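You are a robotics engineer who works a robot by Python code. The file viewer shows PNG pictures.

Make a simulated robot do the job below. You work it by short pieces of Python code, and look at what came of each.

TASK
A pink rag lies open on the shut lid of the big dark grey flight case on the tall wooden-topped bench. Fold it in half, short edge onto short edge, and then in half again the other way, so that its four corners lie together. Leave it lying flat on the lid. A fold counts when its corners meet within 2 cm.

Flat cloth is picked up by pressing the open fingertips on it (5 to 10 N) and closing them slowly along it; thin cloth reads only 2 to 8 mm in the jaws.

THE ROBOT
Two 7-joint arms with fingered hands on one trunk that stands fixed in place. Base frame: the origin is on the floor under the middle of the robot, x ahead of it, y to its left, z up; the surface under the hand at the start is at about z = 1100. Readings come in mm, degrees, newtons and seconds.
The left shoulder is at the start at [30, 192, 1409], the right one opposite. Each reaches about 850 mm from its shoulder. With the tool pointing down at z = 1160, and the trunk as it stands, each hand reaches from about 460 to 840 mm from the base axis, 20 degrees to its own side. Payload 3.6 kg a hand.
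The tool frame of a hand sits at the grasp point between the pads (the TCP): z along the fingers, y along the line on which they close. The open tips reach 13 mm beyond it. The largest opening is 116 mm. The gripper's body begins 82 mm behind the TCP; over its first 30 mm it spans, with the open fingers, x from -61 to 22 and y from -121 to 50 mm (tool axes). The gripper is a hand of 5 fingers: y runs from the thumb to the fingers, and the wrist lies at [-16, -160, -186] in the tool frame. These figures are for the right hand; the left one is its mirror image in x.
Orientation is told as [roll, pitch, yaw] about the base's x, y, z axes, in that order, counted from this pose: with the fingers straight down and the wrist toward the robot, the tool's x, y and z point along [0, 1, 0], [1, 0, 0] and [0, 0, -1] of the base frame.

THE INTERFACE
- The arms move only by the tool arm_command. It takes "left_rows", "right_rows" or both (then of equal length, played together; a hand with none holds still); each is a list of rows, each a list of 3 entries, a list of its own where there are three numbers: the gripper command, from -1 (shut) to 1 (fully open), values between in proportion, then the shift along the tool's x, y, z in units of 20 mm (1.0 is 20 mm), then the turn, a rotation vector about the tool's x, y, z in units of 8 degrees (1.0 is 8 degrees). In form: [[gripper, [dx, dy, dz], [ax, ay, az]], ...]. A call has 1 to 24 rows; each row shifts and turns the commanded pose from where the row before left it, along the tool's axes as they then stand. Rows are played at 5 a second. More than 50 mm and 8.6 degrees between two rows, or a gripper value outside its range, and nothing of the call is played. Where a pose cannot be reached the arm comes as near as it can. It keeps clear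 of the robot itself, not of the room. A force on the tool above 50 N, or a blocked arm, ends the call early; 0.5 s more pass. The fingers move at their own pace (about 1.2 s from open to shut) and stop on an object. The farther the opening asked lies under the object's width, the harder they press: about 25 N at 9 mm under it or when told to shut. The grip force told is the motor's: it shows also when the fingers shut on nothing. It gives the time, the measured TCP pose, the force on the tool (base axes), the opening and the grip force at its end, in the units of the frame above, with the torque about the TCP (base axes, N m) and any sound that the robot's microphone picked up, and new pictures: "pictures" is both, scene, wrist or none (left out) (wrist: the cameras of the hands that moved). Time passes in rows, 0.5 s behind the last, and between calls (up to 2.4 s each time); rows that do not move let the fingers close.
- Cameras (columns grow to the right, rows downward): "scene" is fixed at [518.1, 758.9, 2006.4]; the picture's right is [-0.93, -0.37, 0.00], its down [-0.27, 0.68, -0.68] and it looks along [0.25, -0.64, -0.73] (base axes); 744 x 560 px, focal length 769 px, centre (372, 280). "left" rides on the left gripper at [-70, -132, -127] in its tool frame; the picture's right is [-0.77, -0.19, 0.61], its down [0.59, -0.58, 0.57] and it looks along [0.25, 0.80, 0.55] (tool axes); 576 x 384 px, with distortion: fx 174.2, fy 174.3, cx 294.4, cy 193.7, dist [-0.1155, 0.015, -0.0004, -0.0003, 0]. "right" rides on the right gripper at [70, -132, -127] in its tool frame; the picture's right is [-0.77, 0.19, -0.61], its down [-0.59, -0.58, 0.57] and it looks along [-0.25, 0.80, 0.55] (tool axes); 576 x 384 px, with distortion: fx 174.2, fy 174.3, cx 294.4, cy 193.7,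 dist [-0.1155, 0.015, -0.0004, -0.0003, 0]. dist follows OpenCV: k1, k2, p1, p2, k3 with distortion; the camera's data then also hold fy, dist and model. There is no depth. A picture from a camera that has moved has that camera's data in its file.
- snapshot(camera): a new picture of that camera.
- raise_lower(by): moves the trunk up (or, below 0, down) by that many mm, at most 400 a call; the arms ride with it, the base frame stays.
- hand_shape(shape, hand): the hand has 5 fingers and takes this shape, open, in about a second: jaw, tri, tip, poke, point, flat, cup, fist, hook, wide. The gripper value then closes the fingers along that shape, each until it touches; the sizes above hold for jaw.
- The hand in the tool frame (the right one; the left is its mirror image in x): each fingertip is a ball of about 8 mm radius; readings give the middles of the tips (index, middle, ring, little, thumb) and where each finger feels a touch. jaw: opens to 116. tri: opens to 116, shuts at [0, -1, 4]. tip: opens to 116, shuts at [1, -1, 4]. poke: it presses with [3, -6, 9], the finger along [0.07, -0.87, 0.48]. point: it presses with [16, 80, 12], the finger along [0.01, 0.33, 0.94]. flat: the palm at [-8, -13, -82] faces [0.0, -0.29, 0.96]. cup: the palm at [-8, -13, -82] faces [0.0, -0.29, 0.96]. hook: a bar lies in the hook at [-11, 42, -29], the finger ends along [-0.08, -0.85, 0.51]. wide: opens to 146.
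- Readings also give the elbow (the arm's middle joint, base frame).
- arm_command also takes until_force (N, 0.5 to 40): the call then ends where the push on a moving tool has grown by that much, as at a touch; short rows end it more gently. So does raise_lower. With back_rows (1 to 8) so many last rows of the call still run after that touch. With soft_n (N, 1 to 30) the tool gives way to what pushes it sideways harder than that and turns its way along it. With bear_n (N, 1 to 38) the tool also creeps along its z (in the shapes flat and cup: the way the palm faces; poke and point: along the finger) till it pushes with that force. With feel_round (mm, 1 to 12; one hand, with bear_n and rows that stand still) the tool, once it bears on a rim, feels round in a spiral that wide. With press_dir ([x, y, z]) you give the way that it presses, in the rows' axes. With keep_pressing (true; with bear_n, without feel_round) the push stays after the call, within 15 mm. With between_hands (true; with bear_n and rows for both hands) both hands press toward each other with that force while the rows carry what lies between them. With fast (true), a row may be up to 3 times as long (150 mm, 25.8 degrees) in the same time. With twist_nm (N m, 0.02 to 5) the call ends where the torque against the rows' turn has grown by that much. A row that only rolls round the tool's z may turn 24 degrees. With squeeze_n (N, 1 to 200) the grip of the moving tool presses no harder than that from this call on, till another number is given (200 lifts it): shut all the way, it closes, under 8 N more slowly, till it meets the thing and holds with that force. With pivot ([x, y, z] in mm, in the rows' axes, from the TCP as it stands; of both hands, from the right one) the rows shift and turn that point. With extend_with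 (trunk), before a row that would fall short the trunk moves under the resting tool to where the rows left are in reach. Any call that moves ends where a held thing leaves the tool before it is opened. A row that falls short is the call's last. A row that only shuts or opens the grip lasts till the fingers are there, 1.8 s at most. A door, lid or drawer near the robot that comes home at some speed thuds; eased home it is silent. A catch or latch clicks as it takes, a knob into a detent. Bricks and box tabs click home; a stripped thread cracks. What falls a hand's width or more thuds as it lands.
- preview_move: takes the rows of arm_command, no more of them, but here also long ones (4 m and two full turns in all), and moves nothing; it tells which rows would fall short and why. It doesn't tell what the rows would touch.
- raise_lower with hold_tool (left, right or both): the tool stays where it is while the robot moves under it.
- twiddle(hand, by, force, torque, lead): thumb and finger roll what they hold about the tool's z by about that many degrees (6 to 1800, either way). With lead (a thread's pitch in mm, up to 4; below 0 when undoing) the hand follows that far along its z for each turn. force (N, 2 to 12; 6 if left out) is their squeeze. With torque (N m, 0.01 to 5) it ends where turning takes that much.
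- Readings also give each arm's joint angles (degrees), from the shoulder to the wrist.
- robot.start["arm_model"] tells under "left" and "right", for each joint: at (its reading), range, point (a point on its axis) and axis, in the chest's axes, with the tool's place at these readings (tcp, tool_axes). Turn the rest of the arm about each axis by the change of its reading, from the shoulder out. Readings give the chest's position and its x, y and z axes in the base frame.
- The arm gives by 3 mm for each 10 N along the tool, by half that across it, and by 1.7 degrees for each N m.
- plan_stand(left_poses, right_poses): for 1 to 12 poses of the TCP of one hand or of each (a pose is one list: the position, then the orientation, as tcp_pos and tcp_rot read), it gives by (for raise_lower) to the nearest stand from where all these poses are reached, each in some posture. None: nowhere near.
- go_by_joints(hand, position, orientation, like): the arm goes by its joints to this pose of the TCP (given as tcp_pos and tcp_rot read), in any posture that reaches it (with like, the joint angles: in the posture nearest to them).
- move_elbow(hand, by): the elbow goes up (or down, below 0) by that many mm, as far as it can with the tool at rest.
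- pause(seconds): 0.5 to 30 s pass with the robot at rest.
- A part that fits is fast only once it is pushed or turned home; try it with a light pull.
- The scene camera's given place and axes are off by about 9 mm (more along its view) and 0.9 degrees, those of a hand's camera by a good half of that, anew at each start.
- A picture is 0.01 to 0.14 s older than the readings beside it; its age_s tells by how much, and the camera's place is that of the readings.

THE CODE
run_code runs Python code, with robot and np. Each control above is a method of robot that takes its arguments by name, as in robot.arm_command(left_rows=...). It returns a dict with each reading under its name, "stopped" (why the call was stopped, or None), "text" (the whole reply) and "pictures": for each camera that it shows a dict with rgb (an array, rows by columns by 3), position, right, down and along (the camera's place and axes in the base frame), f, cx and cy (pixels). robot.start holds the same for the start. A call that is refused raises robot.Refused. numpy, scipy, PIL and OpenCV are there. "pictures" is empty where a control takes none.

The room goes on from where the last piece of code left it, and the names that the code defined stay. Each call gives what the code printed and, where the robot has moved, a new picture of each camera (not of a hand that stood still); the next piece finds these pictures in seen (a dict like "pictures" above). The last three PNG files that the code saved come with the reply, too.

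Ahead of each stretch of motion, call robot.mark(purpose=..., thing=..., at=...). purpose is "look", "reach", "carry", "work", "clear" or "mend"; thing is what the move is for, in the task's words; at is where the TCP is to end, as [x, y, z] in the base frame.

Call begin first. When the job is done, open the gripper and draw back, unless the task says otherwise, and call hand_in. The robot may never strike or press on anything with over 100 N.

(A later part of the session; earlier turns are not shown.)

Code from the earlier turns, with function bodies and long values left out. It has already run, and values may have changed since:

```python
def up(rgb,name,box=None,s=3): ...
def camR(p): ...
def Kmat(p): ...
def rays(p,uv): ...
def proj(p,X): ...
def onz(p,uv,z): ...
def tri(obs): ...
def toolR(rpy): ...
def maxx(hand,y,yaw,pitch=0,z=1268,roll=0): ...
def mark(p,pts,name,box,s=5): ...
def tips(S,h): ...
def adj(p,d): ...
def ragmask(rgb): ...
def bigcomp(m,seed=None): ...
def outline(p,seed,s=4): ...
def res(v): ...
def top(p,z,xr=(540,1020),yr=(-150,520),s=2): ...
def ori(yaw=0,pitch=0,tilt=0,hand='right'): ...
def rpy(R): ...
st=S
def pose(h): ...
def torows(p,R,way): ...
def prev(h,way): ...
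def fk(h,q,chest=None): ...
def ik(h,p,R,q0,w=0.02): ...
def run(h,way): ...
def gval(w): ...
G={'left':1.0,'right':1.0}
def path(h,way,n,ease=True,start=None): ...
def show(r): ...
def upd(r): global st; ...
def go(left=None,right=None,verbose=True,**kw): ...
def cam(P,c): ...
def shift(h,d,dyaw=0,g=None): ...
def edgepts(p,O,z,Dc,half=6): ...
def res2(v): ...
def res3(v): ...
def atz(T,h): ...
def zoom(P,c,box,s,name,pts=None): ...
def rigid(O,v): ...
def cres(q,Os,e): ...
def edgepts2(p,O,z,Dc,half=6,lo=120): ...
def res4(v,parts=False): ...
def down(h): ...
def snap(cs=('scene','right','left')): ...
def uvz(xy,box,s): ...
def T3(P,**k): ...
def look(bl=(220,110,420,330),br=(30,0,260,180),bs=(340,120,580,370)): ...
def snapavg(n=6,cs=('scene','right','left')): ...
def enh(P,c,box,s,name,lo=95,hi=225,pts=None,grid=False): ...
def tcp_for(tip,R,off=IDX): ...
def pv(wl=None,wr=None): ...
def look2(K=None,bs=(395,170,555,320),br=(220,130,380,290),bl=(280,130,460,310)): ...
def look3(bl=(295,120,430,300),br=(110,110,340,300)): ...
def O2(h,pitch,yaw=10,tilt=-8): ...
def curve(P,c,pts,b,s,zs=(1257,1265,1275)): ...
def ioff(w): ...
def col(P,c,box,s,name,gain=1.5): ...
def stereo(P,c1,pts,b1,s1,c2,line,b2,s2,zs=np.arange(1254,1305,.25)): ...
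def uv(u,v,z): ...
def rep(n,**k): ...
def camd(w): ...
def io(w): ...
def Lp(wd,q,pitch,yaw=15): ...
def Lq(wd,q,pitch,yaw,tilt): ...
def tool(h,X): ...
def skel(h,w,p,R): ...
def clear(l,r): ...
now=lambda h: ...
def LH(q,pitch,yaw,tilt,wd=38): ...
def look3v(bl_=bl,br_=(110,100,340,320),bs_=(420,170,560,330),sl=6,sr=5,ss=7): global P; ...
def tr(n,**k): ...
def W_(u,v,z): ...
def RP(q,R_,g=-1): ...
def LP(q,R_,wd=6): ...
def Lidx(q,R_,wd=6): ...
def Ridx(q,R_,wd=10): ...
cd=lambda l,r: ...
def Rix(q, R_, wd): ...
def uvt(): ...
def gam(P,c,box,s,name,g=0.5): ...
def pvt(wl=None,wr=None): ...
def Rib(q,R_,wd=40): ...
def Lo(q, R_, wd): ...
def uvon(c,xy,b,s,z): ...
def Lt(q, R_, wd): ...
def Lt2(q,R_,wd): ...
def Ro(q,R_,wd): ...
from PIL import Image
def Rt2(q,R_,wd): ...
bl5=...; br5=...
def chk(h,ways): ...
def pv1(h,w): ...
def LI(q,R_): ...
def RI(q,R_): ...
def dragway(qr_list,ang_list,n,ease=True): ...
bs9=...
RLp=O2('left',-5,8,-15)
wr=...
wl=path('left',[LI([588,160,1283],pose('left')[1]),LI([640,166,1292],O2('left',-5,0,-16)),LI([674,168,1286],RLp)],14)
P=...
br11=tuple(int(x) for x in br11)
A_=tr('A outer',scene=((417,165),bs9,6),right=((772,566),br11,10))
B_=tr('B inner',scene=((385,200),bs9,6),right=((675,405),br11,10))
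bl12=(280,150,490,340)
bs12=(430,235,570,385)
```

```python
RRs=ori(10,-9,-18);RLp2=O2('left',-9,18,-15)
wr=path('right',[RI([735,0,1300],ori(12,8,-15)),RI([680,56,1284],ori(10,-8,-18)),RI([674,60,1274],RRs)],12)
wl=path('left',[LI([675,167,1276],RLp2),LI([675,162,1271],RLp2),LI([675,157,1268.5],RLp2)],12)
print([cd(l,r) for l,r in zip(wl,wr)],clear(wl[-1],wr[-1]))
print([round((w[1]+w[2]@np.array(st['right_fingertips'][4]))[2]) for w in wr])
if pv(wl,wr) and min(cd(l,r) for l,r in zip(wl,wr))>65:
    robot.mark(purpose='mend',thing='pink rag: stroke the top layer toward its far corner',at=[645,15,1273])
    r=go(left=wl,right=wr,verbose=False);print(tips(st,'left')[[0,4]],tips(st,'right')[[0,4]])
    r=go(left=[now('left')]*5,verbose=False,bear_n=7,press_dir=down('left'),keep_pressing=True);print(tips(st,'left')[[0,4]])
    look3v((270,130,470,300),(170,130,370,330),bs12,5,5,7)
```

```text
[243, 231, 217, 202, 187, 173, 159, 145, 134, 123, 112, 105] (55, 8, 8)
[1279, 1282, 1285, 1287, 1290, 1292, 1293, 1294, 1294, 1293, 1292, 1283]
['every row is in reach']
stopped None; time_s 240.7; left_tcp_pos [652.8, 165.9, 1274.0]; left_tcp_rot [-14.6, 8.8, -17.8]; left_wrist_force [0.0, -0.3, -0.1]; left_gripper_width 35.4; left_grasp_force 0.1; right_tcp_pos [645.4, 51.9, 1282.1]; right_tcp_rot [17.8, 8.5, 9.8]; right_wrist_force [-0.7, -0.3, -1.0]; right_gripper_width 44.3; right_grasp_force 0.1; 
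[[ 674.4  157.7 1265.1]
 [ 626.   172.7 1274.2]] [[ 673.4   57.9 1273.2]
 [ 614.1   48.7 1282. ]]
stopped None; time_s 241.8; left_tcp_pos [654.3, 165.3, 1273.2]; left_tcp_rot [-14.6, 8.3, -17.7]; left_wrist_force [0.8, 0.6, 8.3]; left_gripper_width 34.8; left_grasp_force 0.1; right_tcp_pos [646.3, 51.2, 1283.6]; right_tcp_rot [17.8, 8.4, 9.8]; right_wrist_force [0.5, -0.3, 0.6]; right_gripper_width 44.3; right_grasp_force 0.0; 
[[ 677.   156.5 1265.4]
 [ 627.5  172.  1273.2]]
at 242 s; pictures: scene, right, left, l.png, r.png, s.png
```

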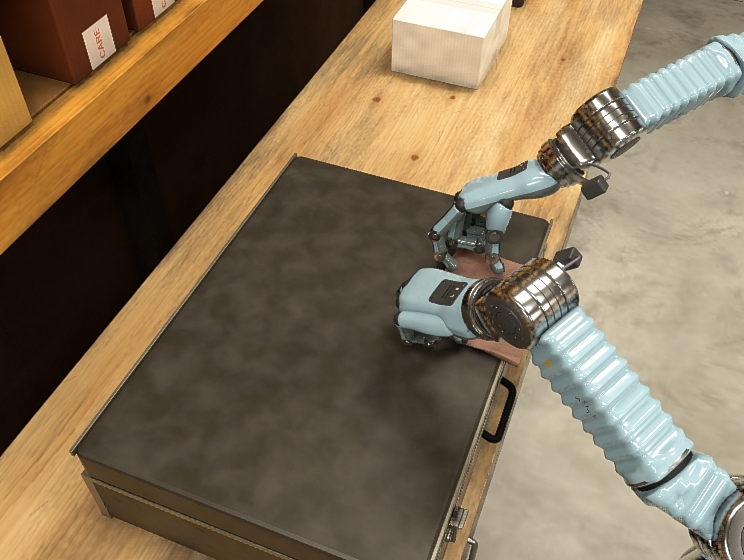

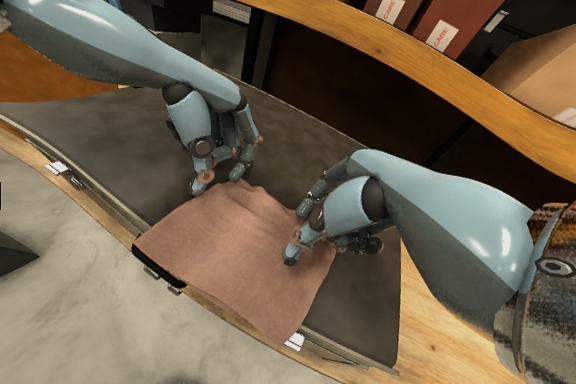

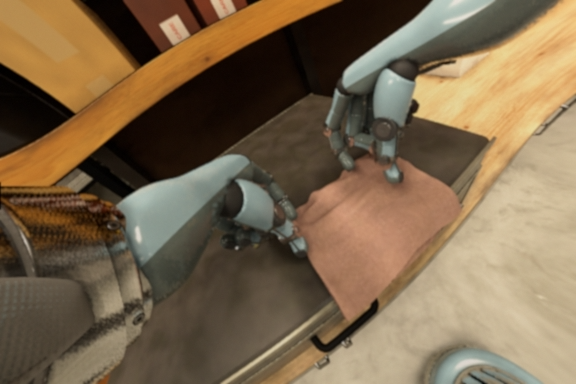

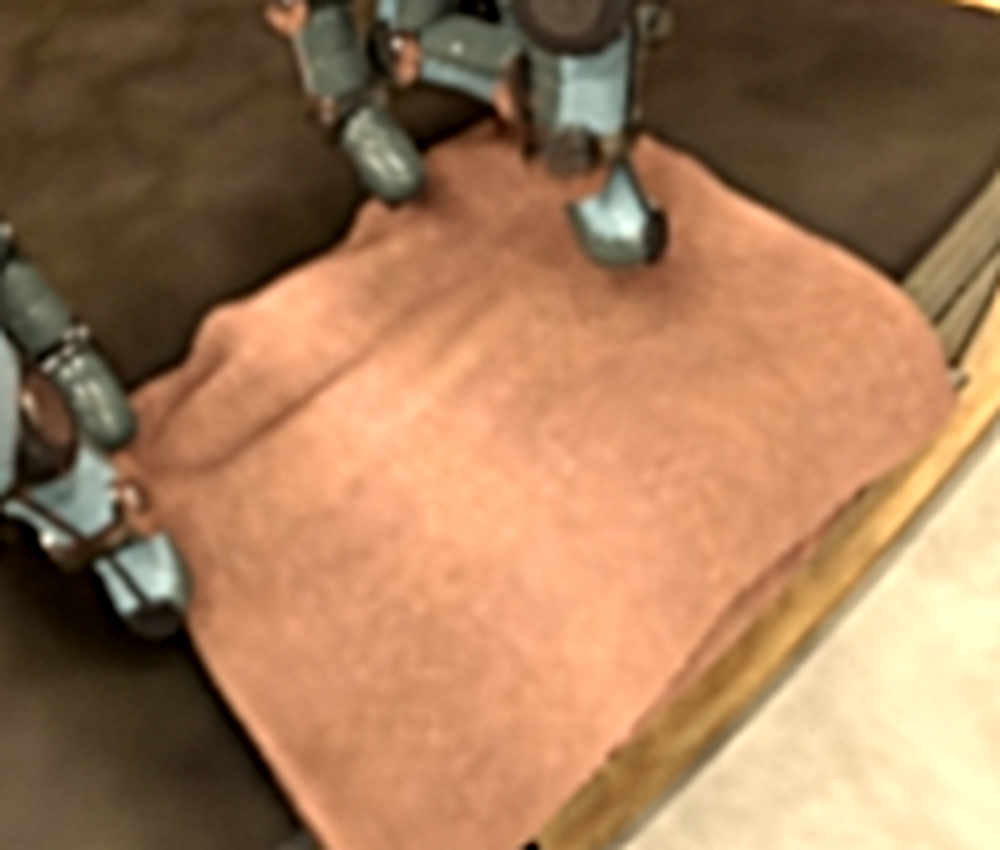

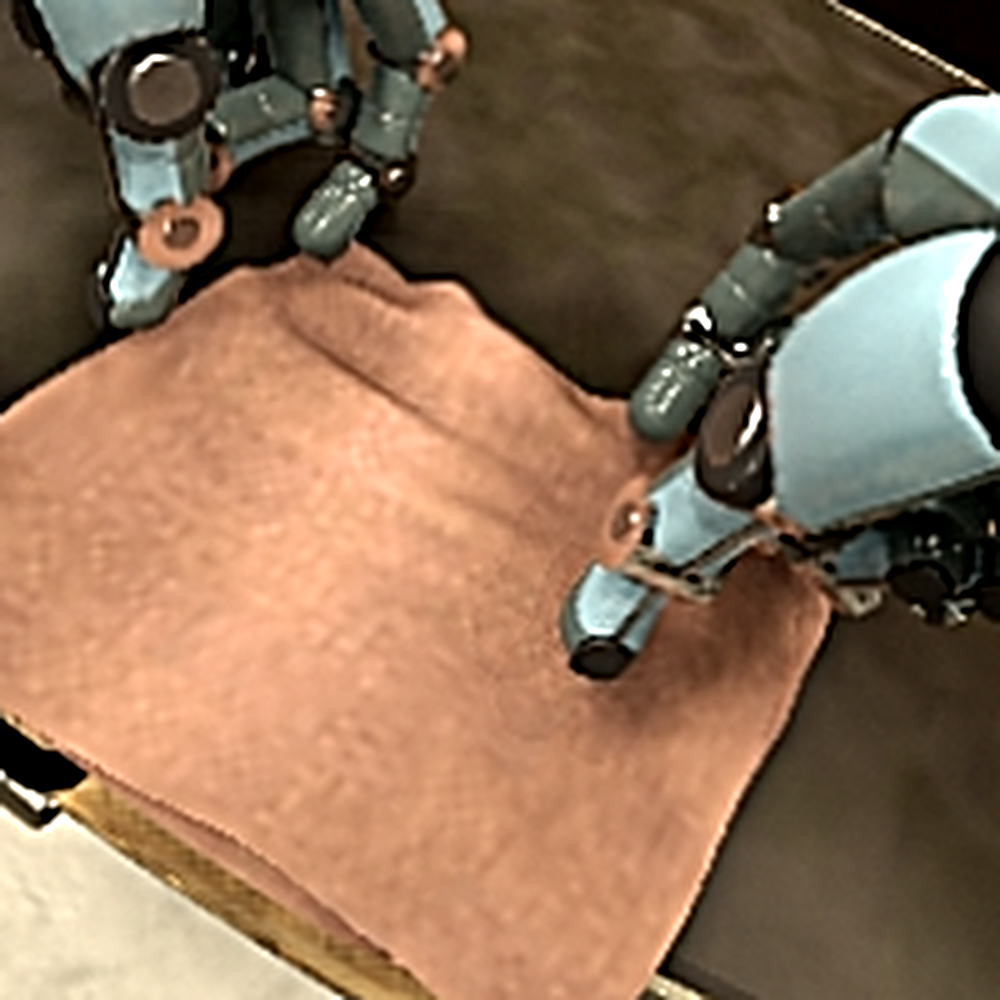

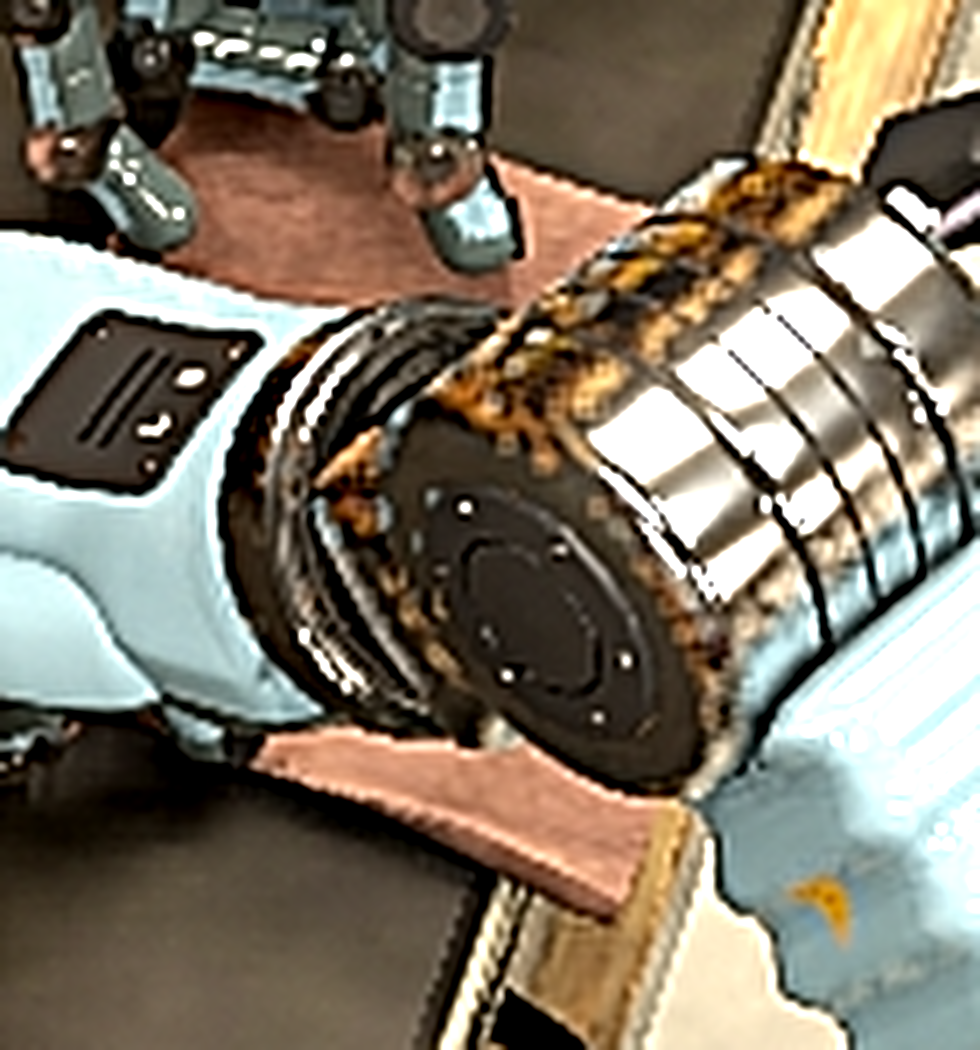

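```python
p,R=pose('right')
w0=(G['right'],p+[0.5,0,-6],R)
wr=[w0]*4+[(G['right'],w0[1]+[0,-s,0],R) for s in (3,7,12,17,22,26,28)]
if pv(None,wr):
    r=go(right=wr,verbose=False,bear_n=2,press_dir=down('right'));print(tips(st,'left')[[0,4]],tips(st,'right')[[0,4]])
    bl13=(290,130,410,230);bs13=(430,220,520,290)
    look3v(bl13,(200,150,350,290),bs13,9,7,11)
```

```text
['every row is in reach']
stopped None; time_s 244.5; left_tcp_pos [652.9, 166.6, 1273.7]; left_tcp_rot [-14.7, 8.3, -17.7]; left_wrist_force [-0.2, -0.7, 7.4]; left_gripper_width 36.3; left_grasp_force 0.1; right_tcp_pos [646.4, 24.4, 1273.5]; right_tcp_rot [17.8, 8.3, 9.9]; right_wrist_force [-0.7, 1.6, 2.8]; right_gripper_width 44.6; right_grasp_force 0.0; 
[[ 676.5  157.6 1265.6]
 [ 626.1  173.3 1273.7]] [[ 674.8   30.8 1265.6]
 [ 615.1   21.1 1273.3]]
at 245 s; pictures: scene, right, l.png, r.png, s.png
```

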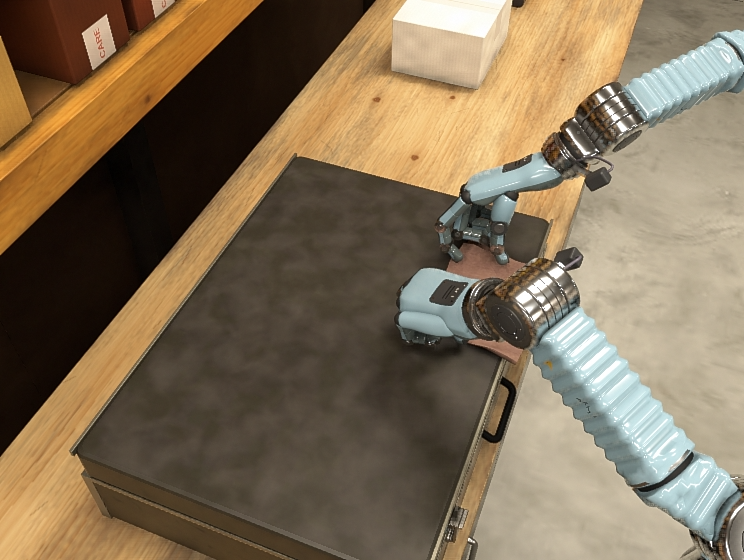

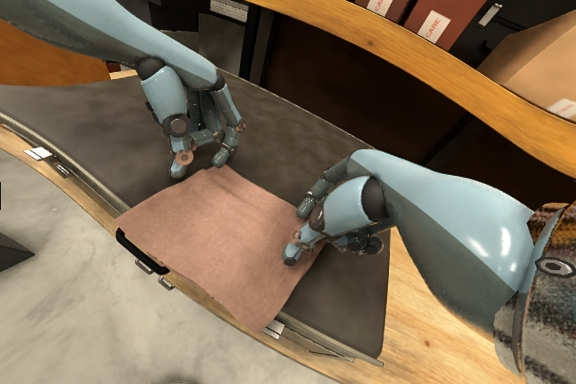

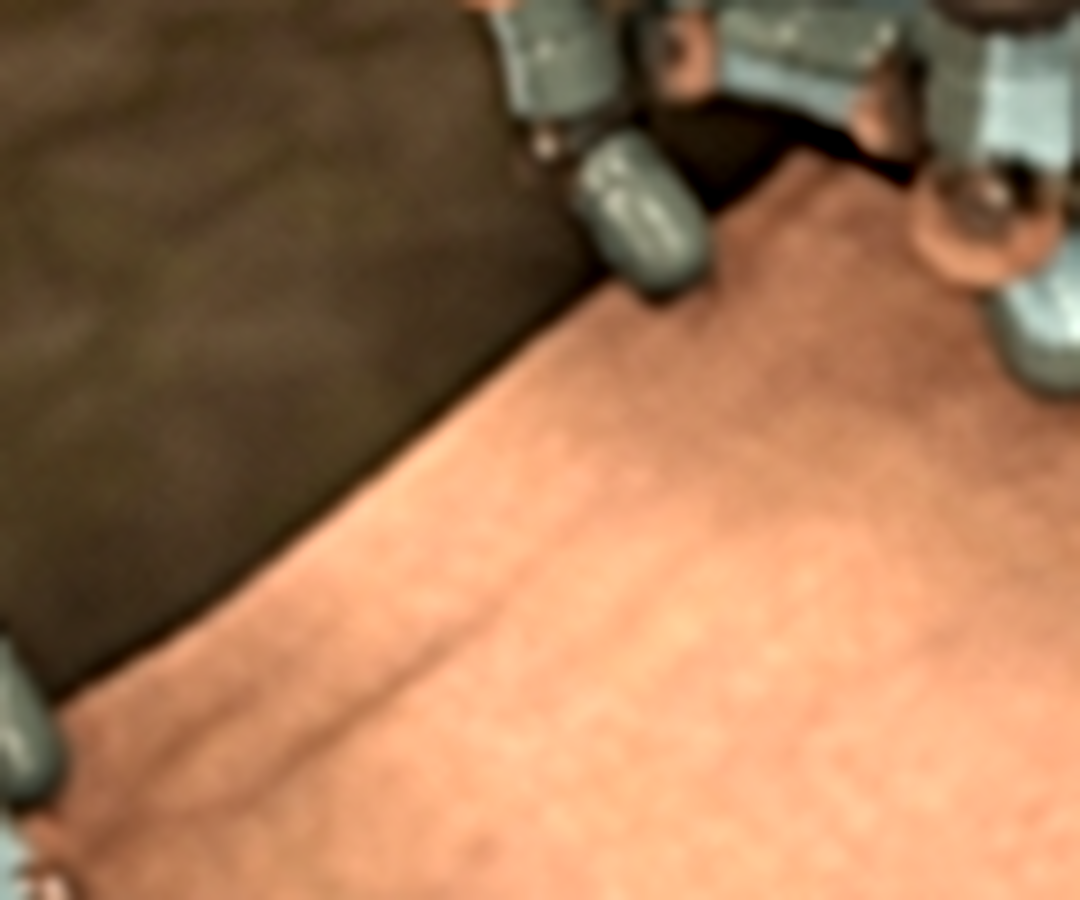

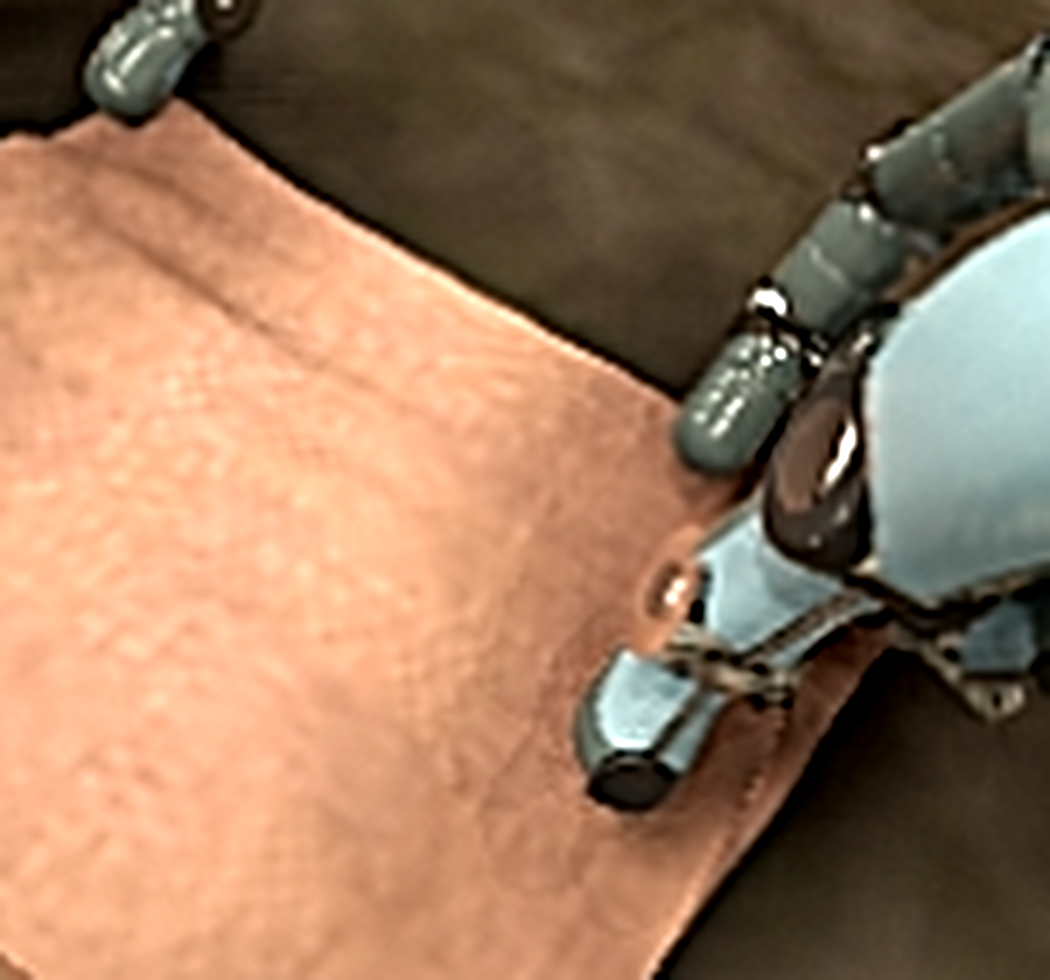

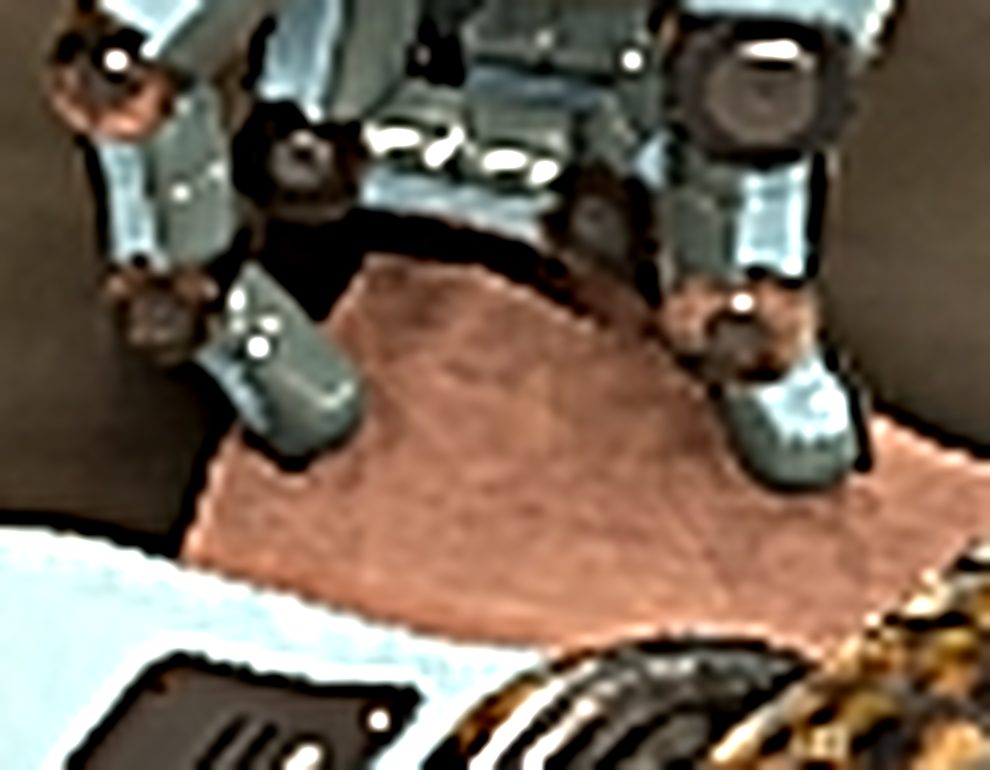

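```python
P=snapavg(16)
bs14=(450,230,500,270);bl14=(355,132,405,172)
gam(P,'scene',bs14,20,'/tmp/s.png',0.7);gam(P,'left',bl14,20,'/tmp/l.png',0.7)
tr('corner',scene=((368,255),bs13,11),left=((800,148),bl13,9))
print(proj(cam(P,'scene'),np.array([A_,B_])),proj(cam(P,'left'),np.array([A_,B_])))
```

```text
corner [ 676.6   -3.2 1261.2] 0.9 u,v 647.1 197.2
[[458.9 241.9]
 [453.5 247.7]] [[374.3 146.5]
 [365.2 150.8]]
at 245 s; pictures: s.png, l.png
```

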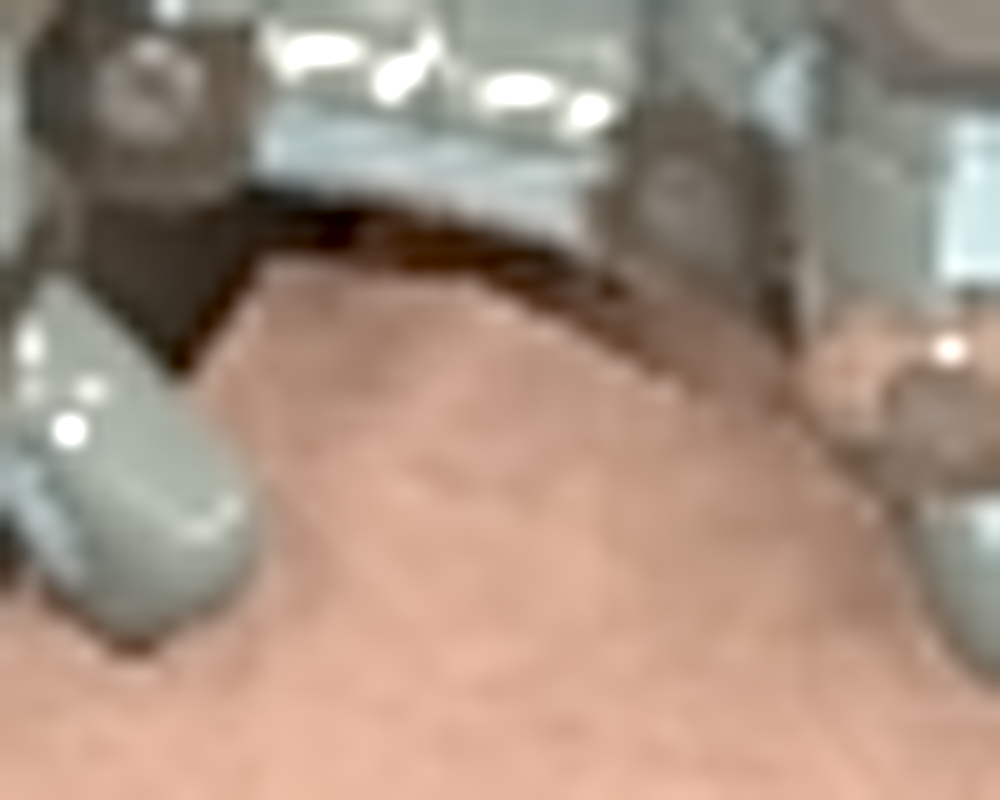

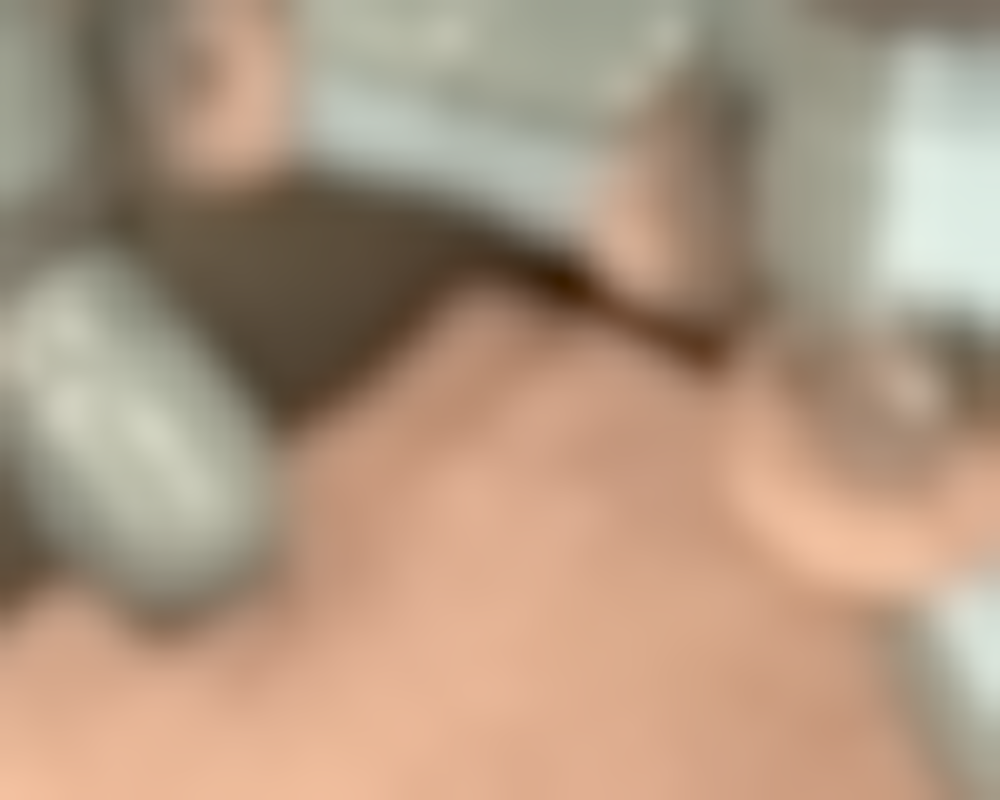

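```python
wr=path('right',[RI([675,30,1280],RRs),RI([672,-10,1305],ori(14,0,-16)),RI([660,-50,1312],ori(18,12,-14))],8)
if pv(None,wr):
    robot.mark(purpose='reach',thing='near corners of the pink rag',at=[545,25,1245])
    r=go(right=wr,verbose=False)
    P=snapavg(12)
    uv_=proj(cam(P,'right'),np.array([[660,10,1259.]]))[0].astype(int);br11=tuple(int(x) for x in (uv_[0]-90,uv_[1]-45,uv_[0]+50,uv_[1]+75));print(br11)
    col(P,'right',br11,8,'/tmp/r.png',1.4);col(P,'scene',(440,225,520,285),13,'/tmp/s.png');col(P,'left',(345,130,475,240),8,'/tmp/l.png')
```

```text
['every row is in reach']
stopped None; time_s 247.2; left_tcp_pos [653.4, 166.1, 1273.3]; left_tcp_rot [-14.7, 8.3, -17.7]; left_wrist_force [-0.4, 0.7, 7.4]; left_gripper_width 35.8; left_grasp_force 0.1; right_tcp_pos [630.9, -60.7, 1311.0]; right_tcp_rot [14.0, -11.6, 17.8]; right_wrist_force [1.2, 1.4, -0.9]; right_gripper_width 45.5; right_grasp_force 0.1; 
(158, 169, 298, 289)
at 247 s; pictures: scene, right, r.png, s.png, l.png
```

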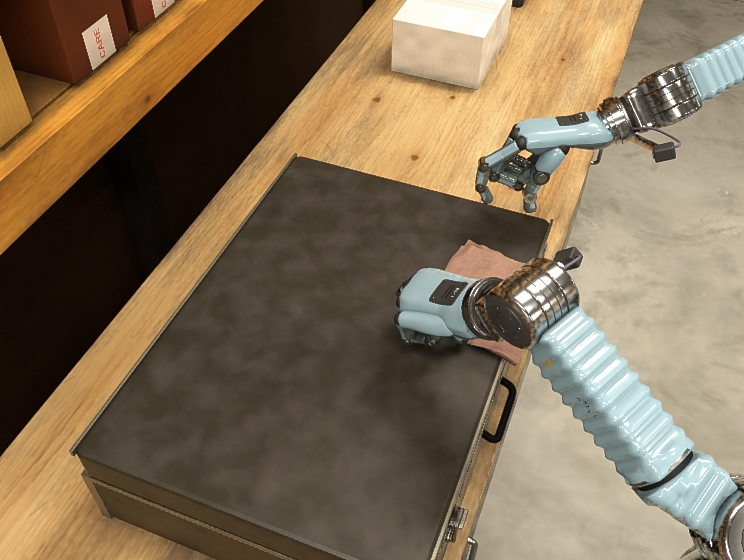

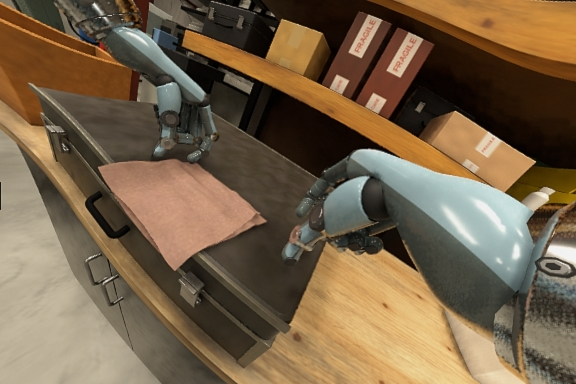

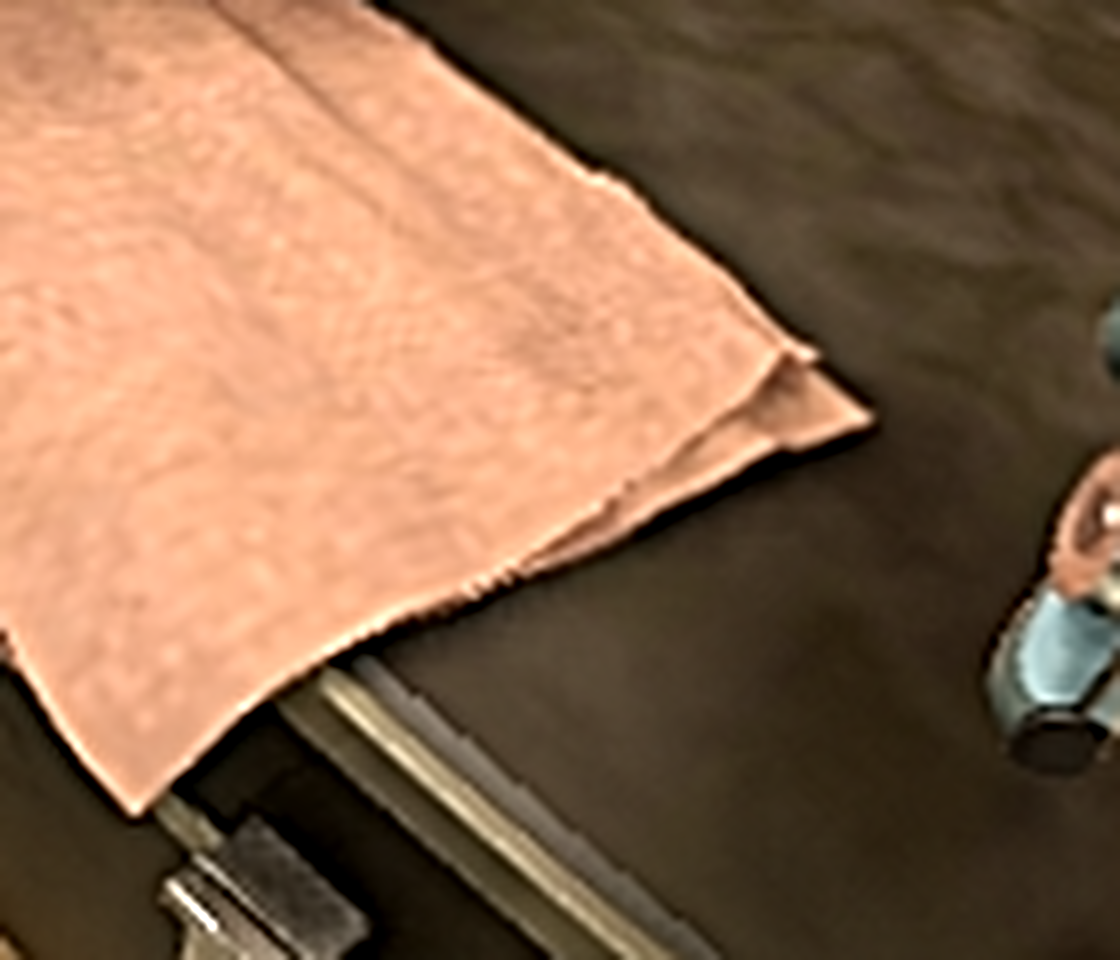

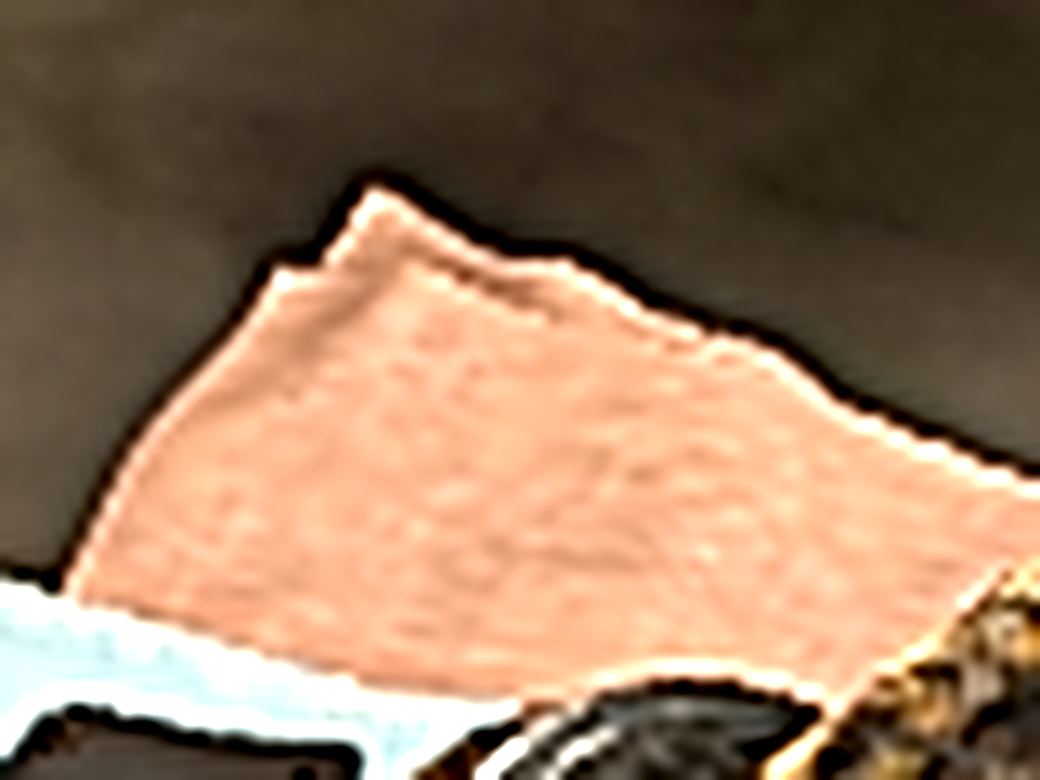

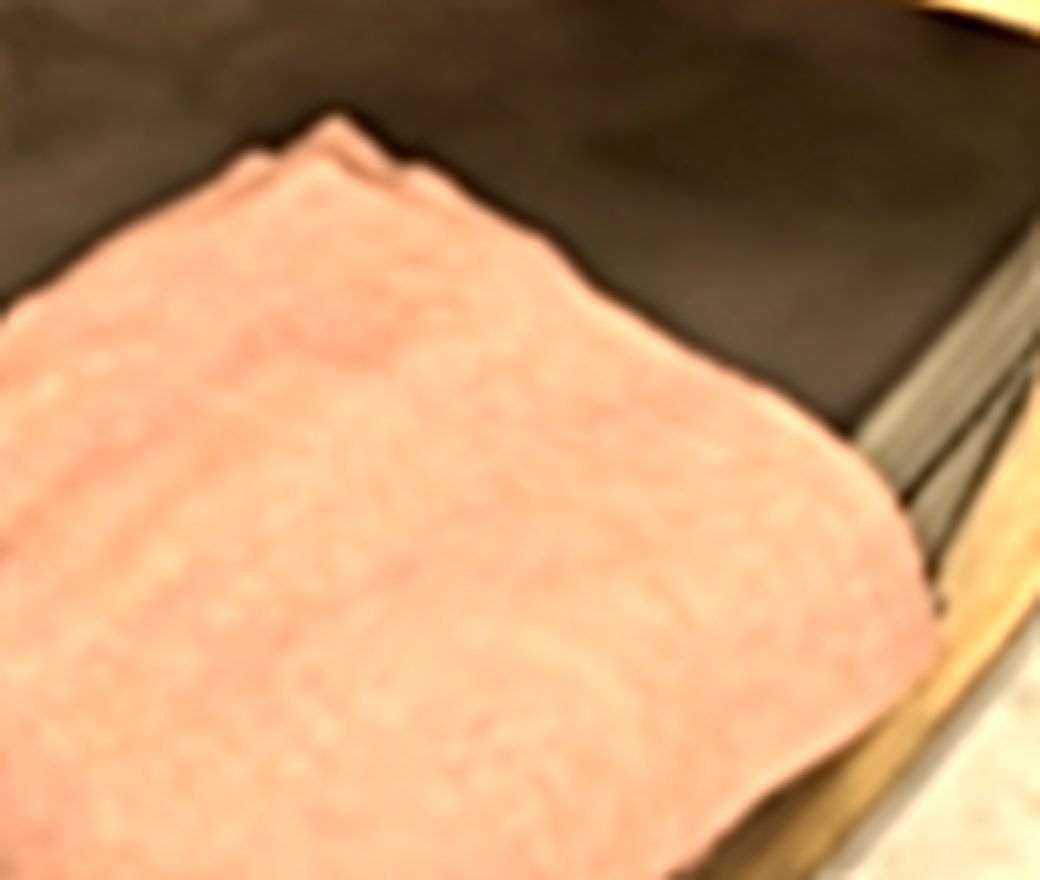

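```python
bs15=(440,225,520,285);bl15=(345,130,475,240)
A_=tr('A outer',scene=((375,180),bs15,13),right=((878,417),br11,8),left=((338,112),bl15,8))
B_=tr('B inner',scene=((275,265),bs15,13),right=((822,355),br11,8),left=((250,150),bl15,8))
print(np.linalg.norm(A_-B_))
tr('ridge',right=((790,348),br11,8),left=((320,158),bl15,8))
tr('near inner',right=((135,818),br11,8),left=((940,665),bl15,8))
col(P,'right',(80,140,230,300),7,'/tmp/r.png',1.4);col(P,'left',(280,180,480,340),5,'/tmp/l.png')
```

```text
A outer [ 671.5  -15.3 1260.4] 0.9 u,v 645.8 184.2
B inner [ 677.8    1.3 1259.9] 0.8 u,v 646.9 201.9
17.73736800871833
ridge [ 660.8    2.1 1268.7] 0.8 u,v 630.4 197.6
near inner [ 546.9   11.3 1239.7] 1.4 u,v 519.0 172.7
at 247 s; pictures: r.png, l.png
```

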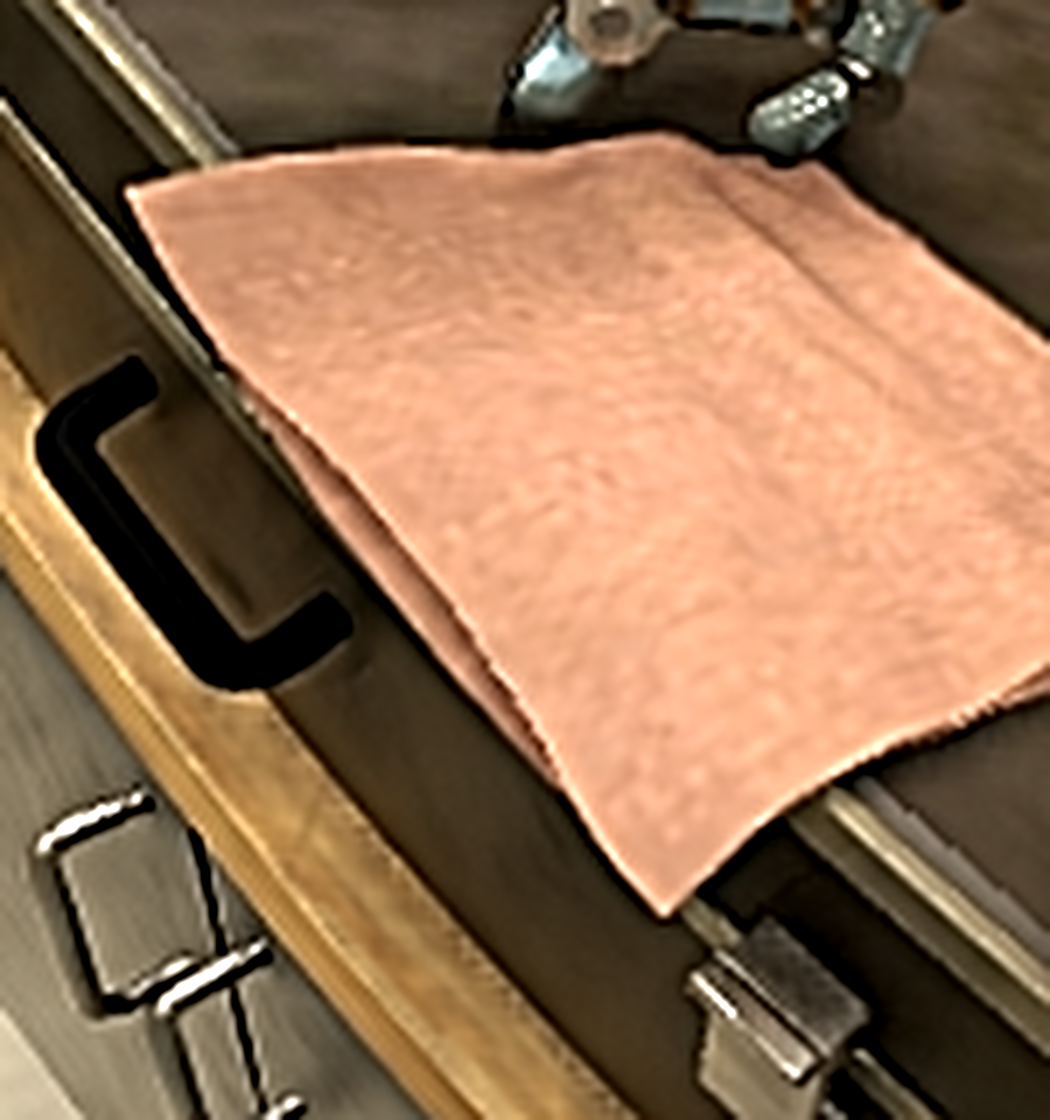

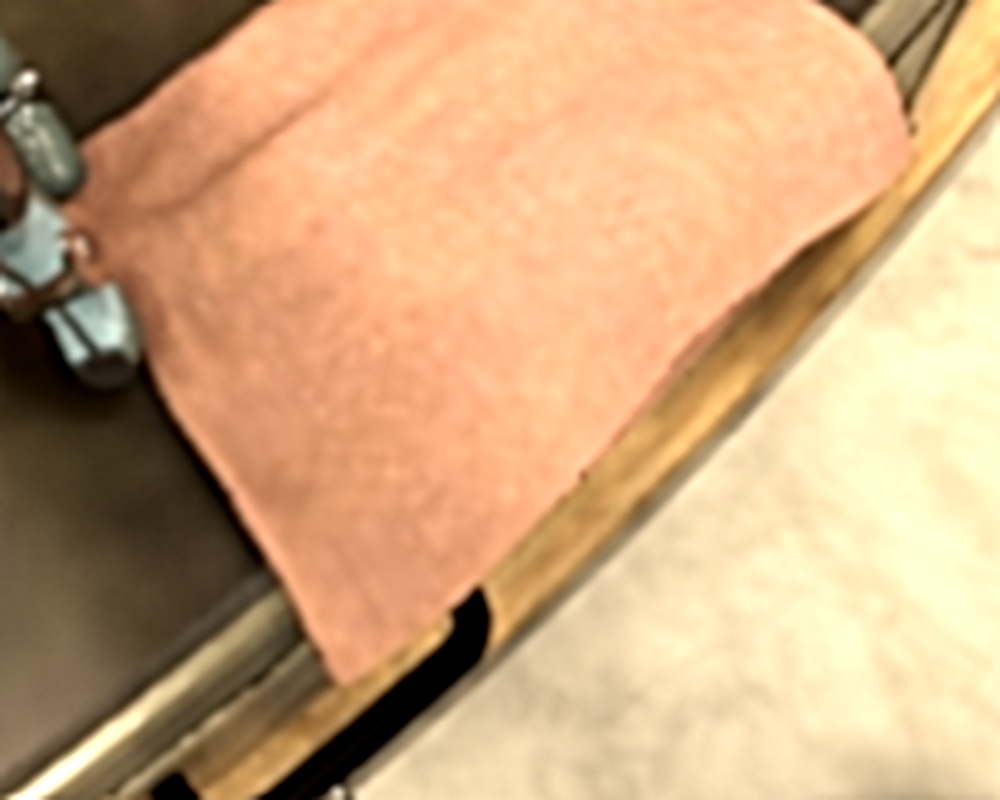

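```python
for z in (1257,1260):
    print(z,'outer far edge R',[onz(cam(P,'right'),uvz(xy,br11,8),z)[0][:2].round(1).tolist() for xy in [(878,417),(850,390),(822,365)]],'S',[onz(cam(P,'scene'),uvz(xy,bs15,13),z)[0][:2].round(1).tolist() for xy in [(375,180),(345,222),(322,260)]],'L',[onz(cam(P,'left'),uvz(xy,bl15,8),z)[0][:2].round(1).tolist() for xy in [(338,112),(305,133),(280,150)]])
print('inner far edge')
X=stereo(P,'scene',[(240,315),(195,368),(145,425),(105,495),(68,570)],bs15,13,'right',[(822,355),(790,335),(760,305),(720,262),(670,222),(620,180),(590,172),(520,118),(430,45),(365,0)],br11,8)
X=stereo(P,'left',[(200,188),(120,232),(50,280),(0,312)],bl15,8,'scene',[(275,265),(240,315),(195,368),(145,425),(105,495),(68,570)],bs15,13)
for c in ('left','right'): print(cam(P,c)['position'])
ims=[top(cam(P,c),1259,(620,720),(-30,180),5) for c in ('left','right','scene')]
Image.fromarray(np.clip(np.vstack(ims)*1.2,0,255).astype(np.uint8)).save('/tmp/a.png')
```

```text
1257 outer far edge R [[676.6, -13.8], [678.1, -6.1], [679.2, 1.4]] S [[672.6, -17.2], [673.7, -9.6], [674.3, -2.8]] L [[673.8, -20.0], [674.9, -12.1], [675.5, -5.9]]
1260 outer far edge R [[672.8, -14.8], [674.3, -7.3], [675.3, 0.0]] S [[672.0, -14.1], [673.1, -6.5], [673.7, 0.2]] L [[671.4, -17.0], [672.5, -9.2], [673.1, -3.1]]
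inner far edge
(240, 315) [ 680.     9.3 1257.5] 0.06
(195, 368) [ 682.1   19.  1257.5] 0.04
(145, 425) [ 684.4   29.9 1258. ] 0.02
(105, 495) [ 685.1   41.9 1258.2] 0.06
(68, 570) [ 685.1   54.8 1259. ] 0.04
(200, 188) [ 680.3   10.3 1257.2] 0.03
(120, 232) [ 684.1   27.2 1257.2] 0.01
(50, 280) [ 685.2   44.  1257.8] 0.05
(0, 312) [ 684.7   56.4 1260. ] 0.35
[ 531.8  163.4 1437.9]
[ 475.1  -70.2 1416.2]
at 247 s; pictures: a.png
```

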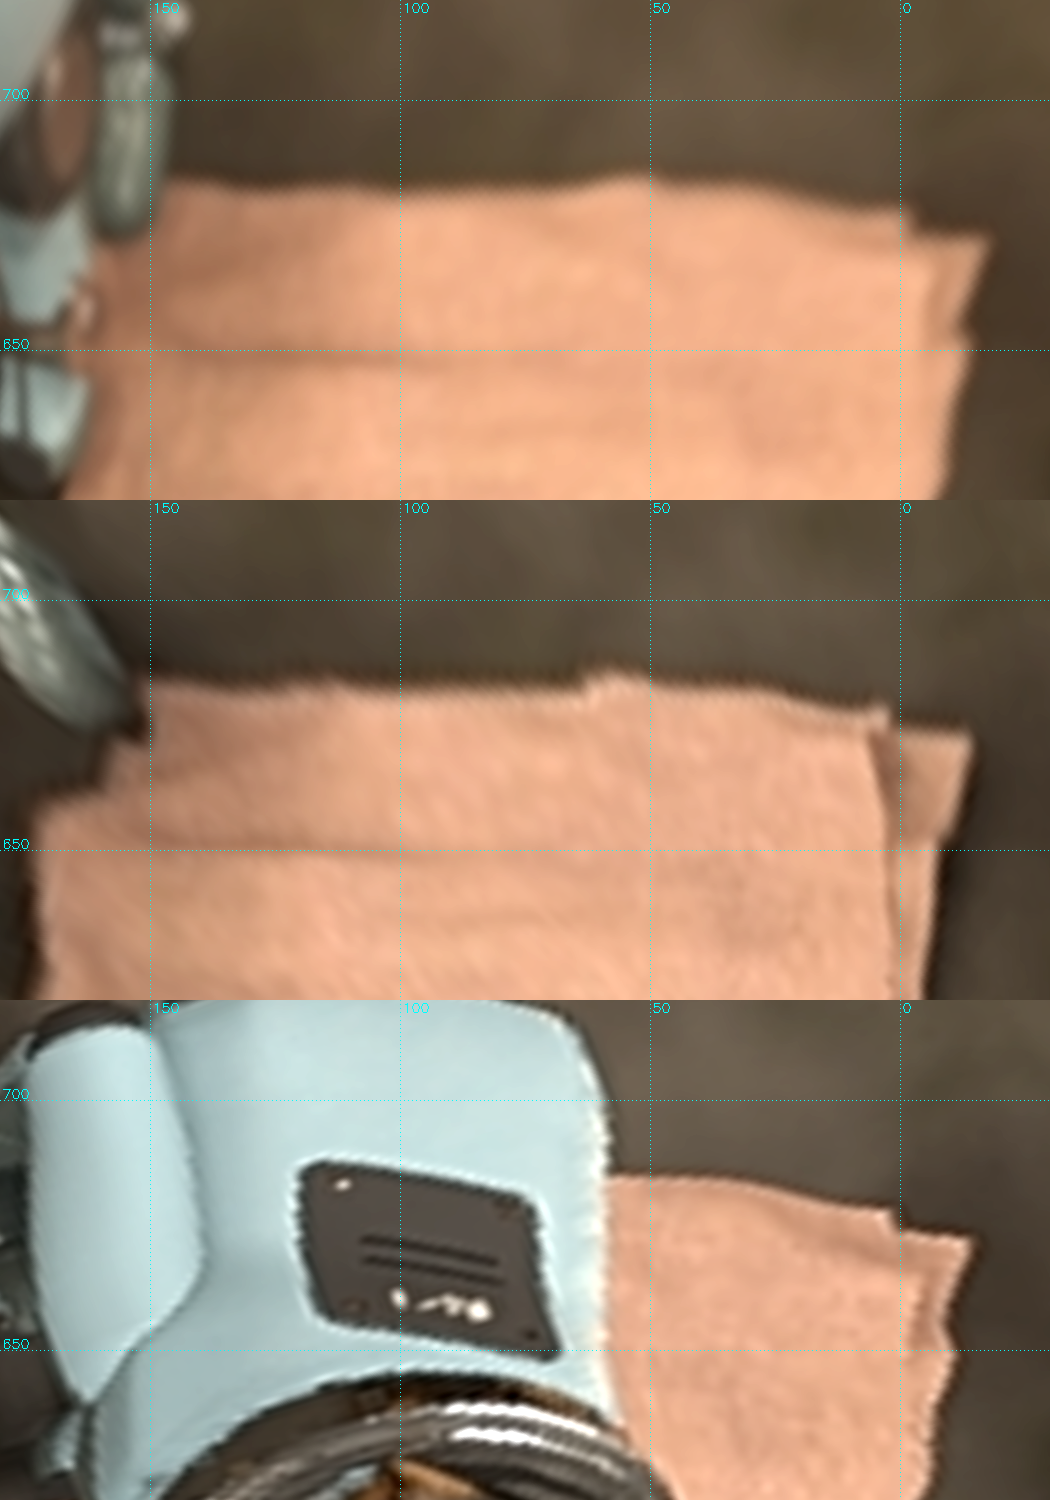

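```python
RLm=O2('left',-5,10,-15)
wl=path('left',[Lo([677,157,1281],RLp2,36),Lo([682,100,1288],O2('left',-7,14,-15),50),Lo([684,46,1284],RLm,58),Lo([684,44,1276],RLm,58)],11)
nr=now('right')
print([cd(l,nr) for l in wl],[clear(l,nr)[0] for l in wl])
if pv(wl,None) and min(cd(l,nr) for l in wl)>65:
    robot.mark(purpose='mend',thing='pink rag: draw the top layer to bring the far corners together',at=[648,42,1273])
    r=go(left=wl,verbose=False);print(tips(st,'left')[[0,4]])
    P=snapavg(8);col(P,'right',(170,140,300,260),8,'/tmp/r.png',1.4);col(P,'scene',(420,225,520,305),10,'/tmp/s.png');col(P,'left',(270,150,430,290),7,'/tmp/l.png')
```

```text
[250, 249, 240, 224, 203, 185, 166, 148, 134, 127, 125] [185, 183, 176, 161, 143, 127, 111, 96, 84, 77, 75]
['every row is in reach']
stopped None; time_s 249.9; left_tcp_pos [649.8, 49.2, 1277.0]; left_tcp_rot [-15.1, 5.5, -10.1]; left_wrist_force [-0.1, -1.2, 0.8]; left_gripper_width 57.7; left_grasp_force 0.0; right_tcp_pos [631.9, -60.3, 1310.4]; right_tcp_rot [14.0, -11.6, 17.8]; right_wrist_force [0.5, 0.2, 0.1]; right_gripper_width 45.5; right_grasp_force 0.0; 
[[ 685.5   40.8 1268. ]
 [ 612.7   54.4 1275.7]]
at 250 s; pictures: scene, left, r.png, s.png, l.png
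```

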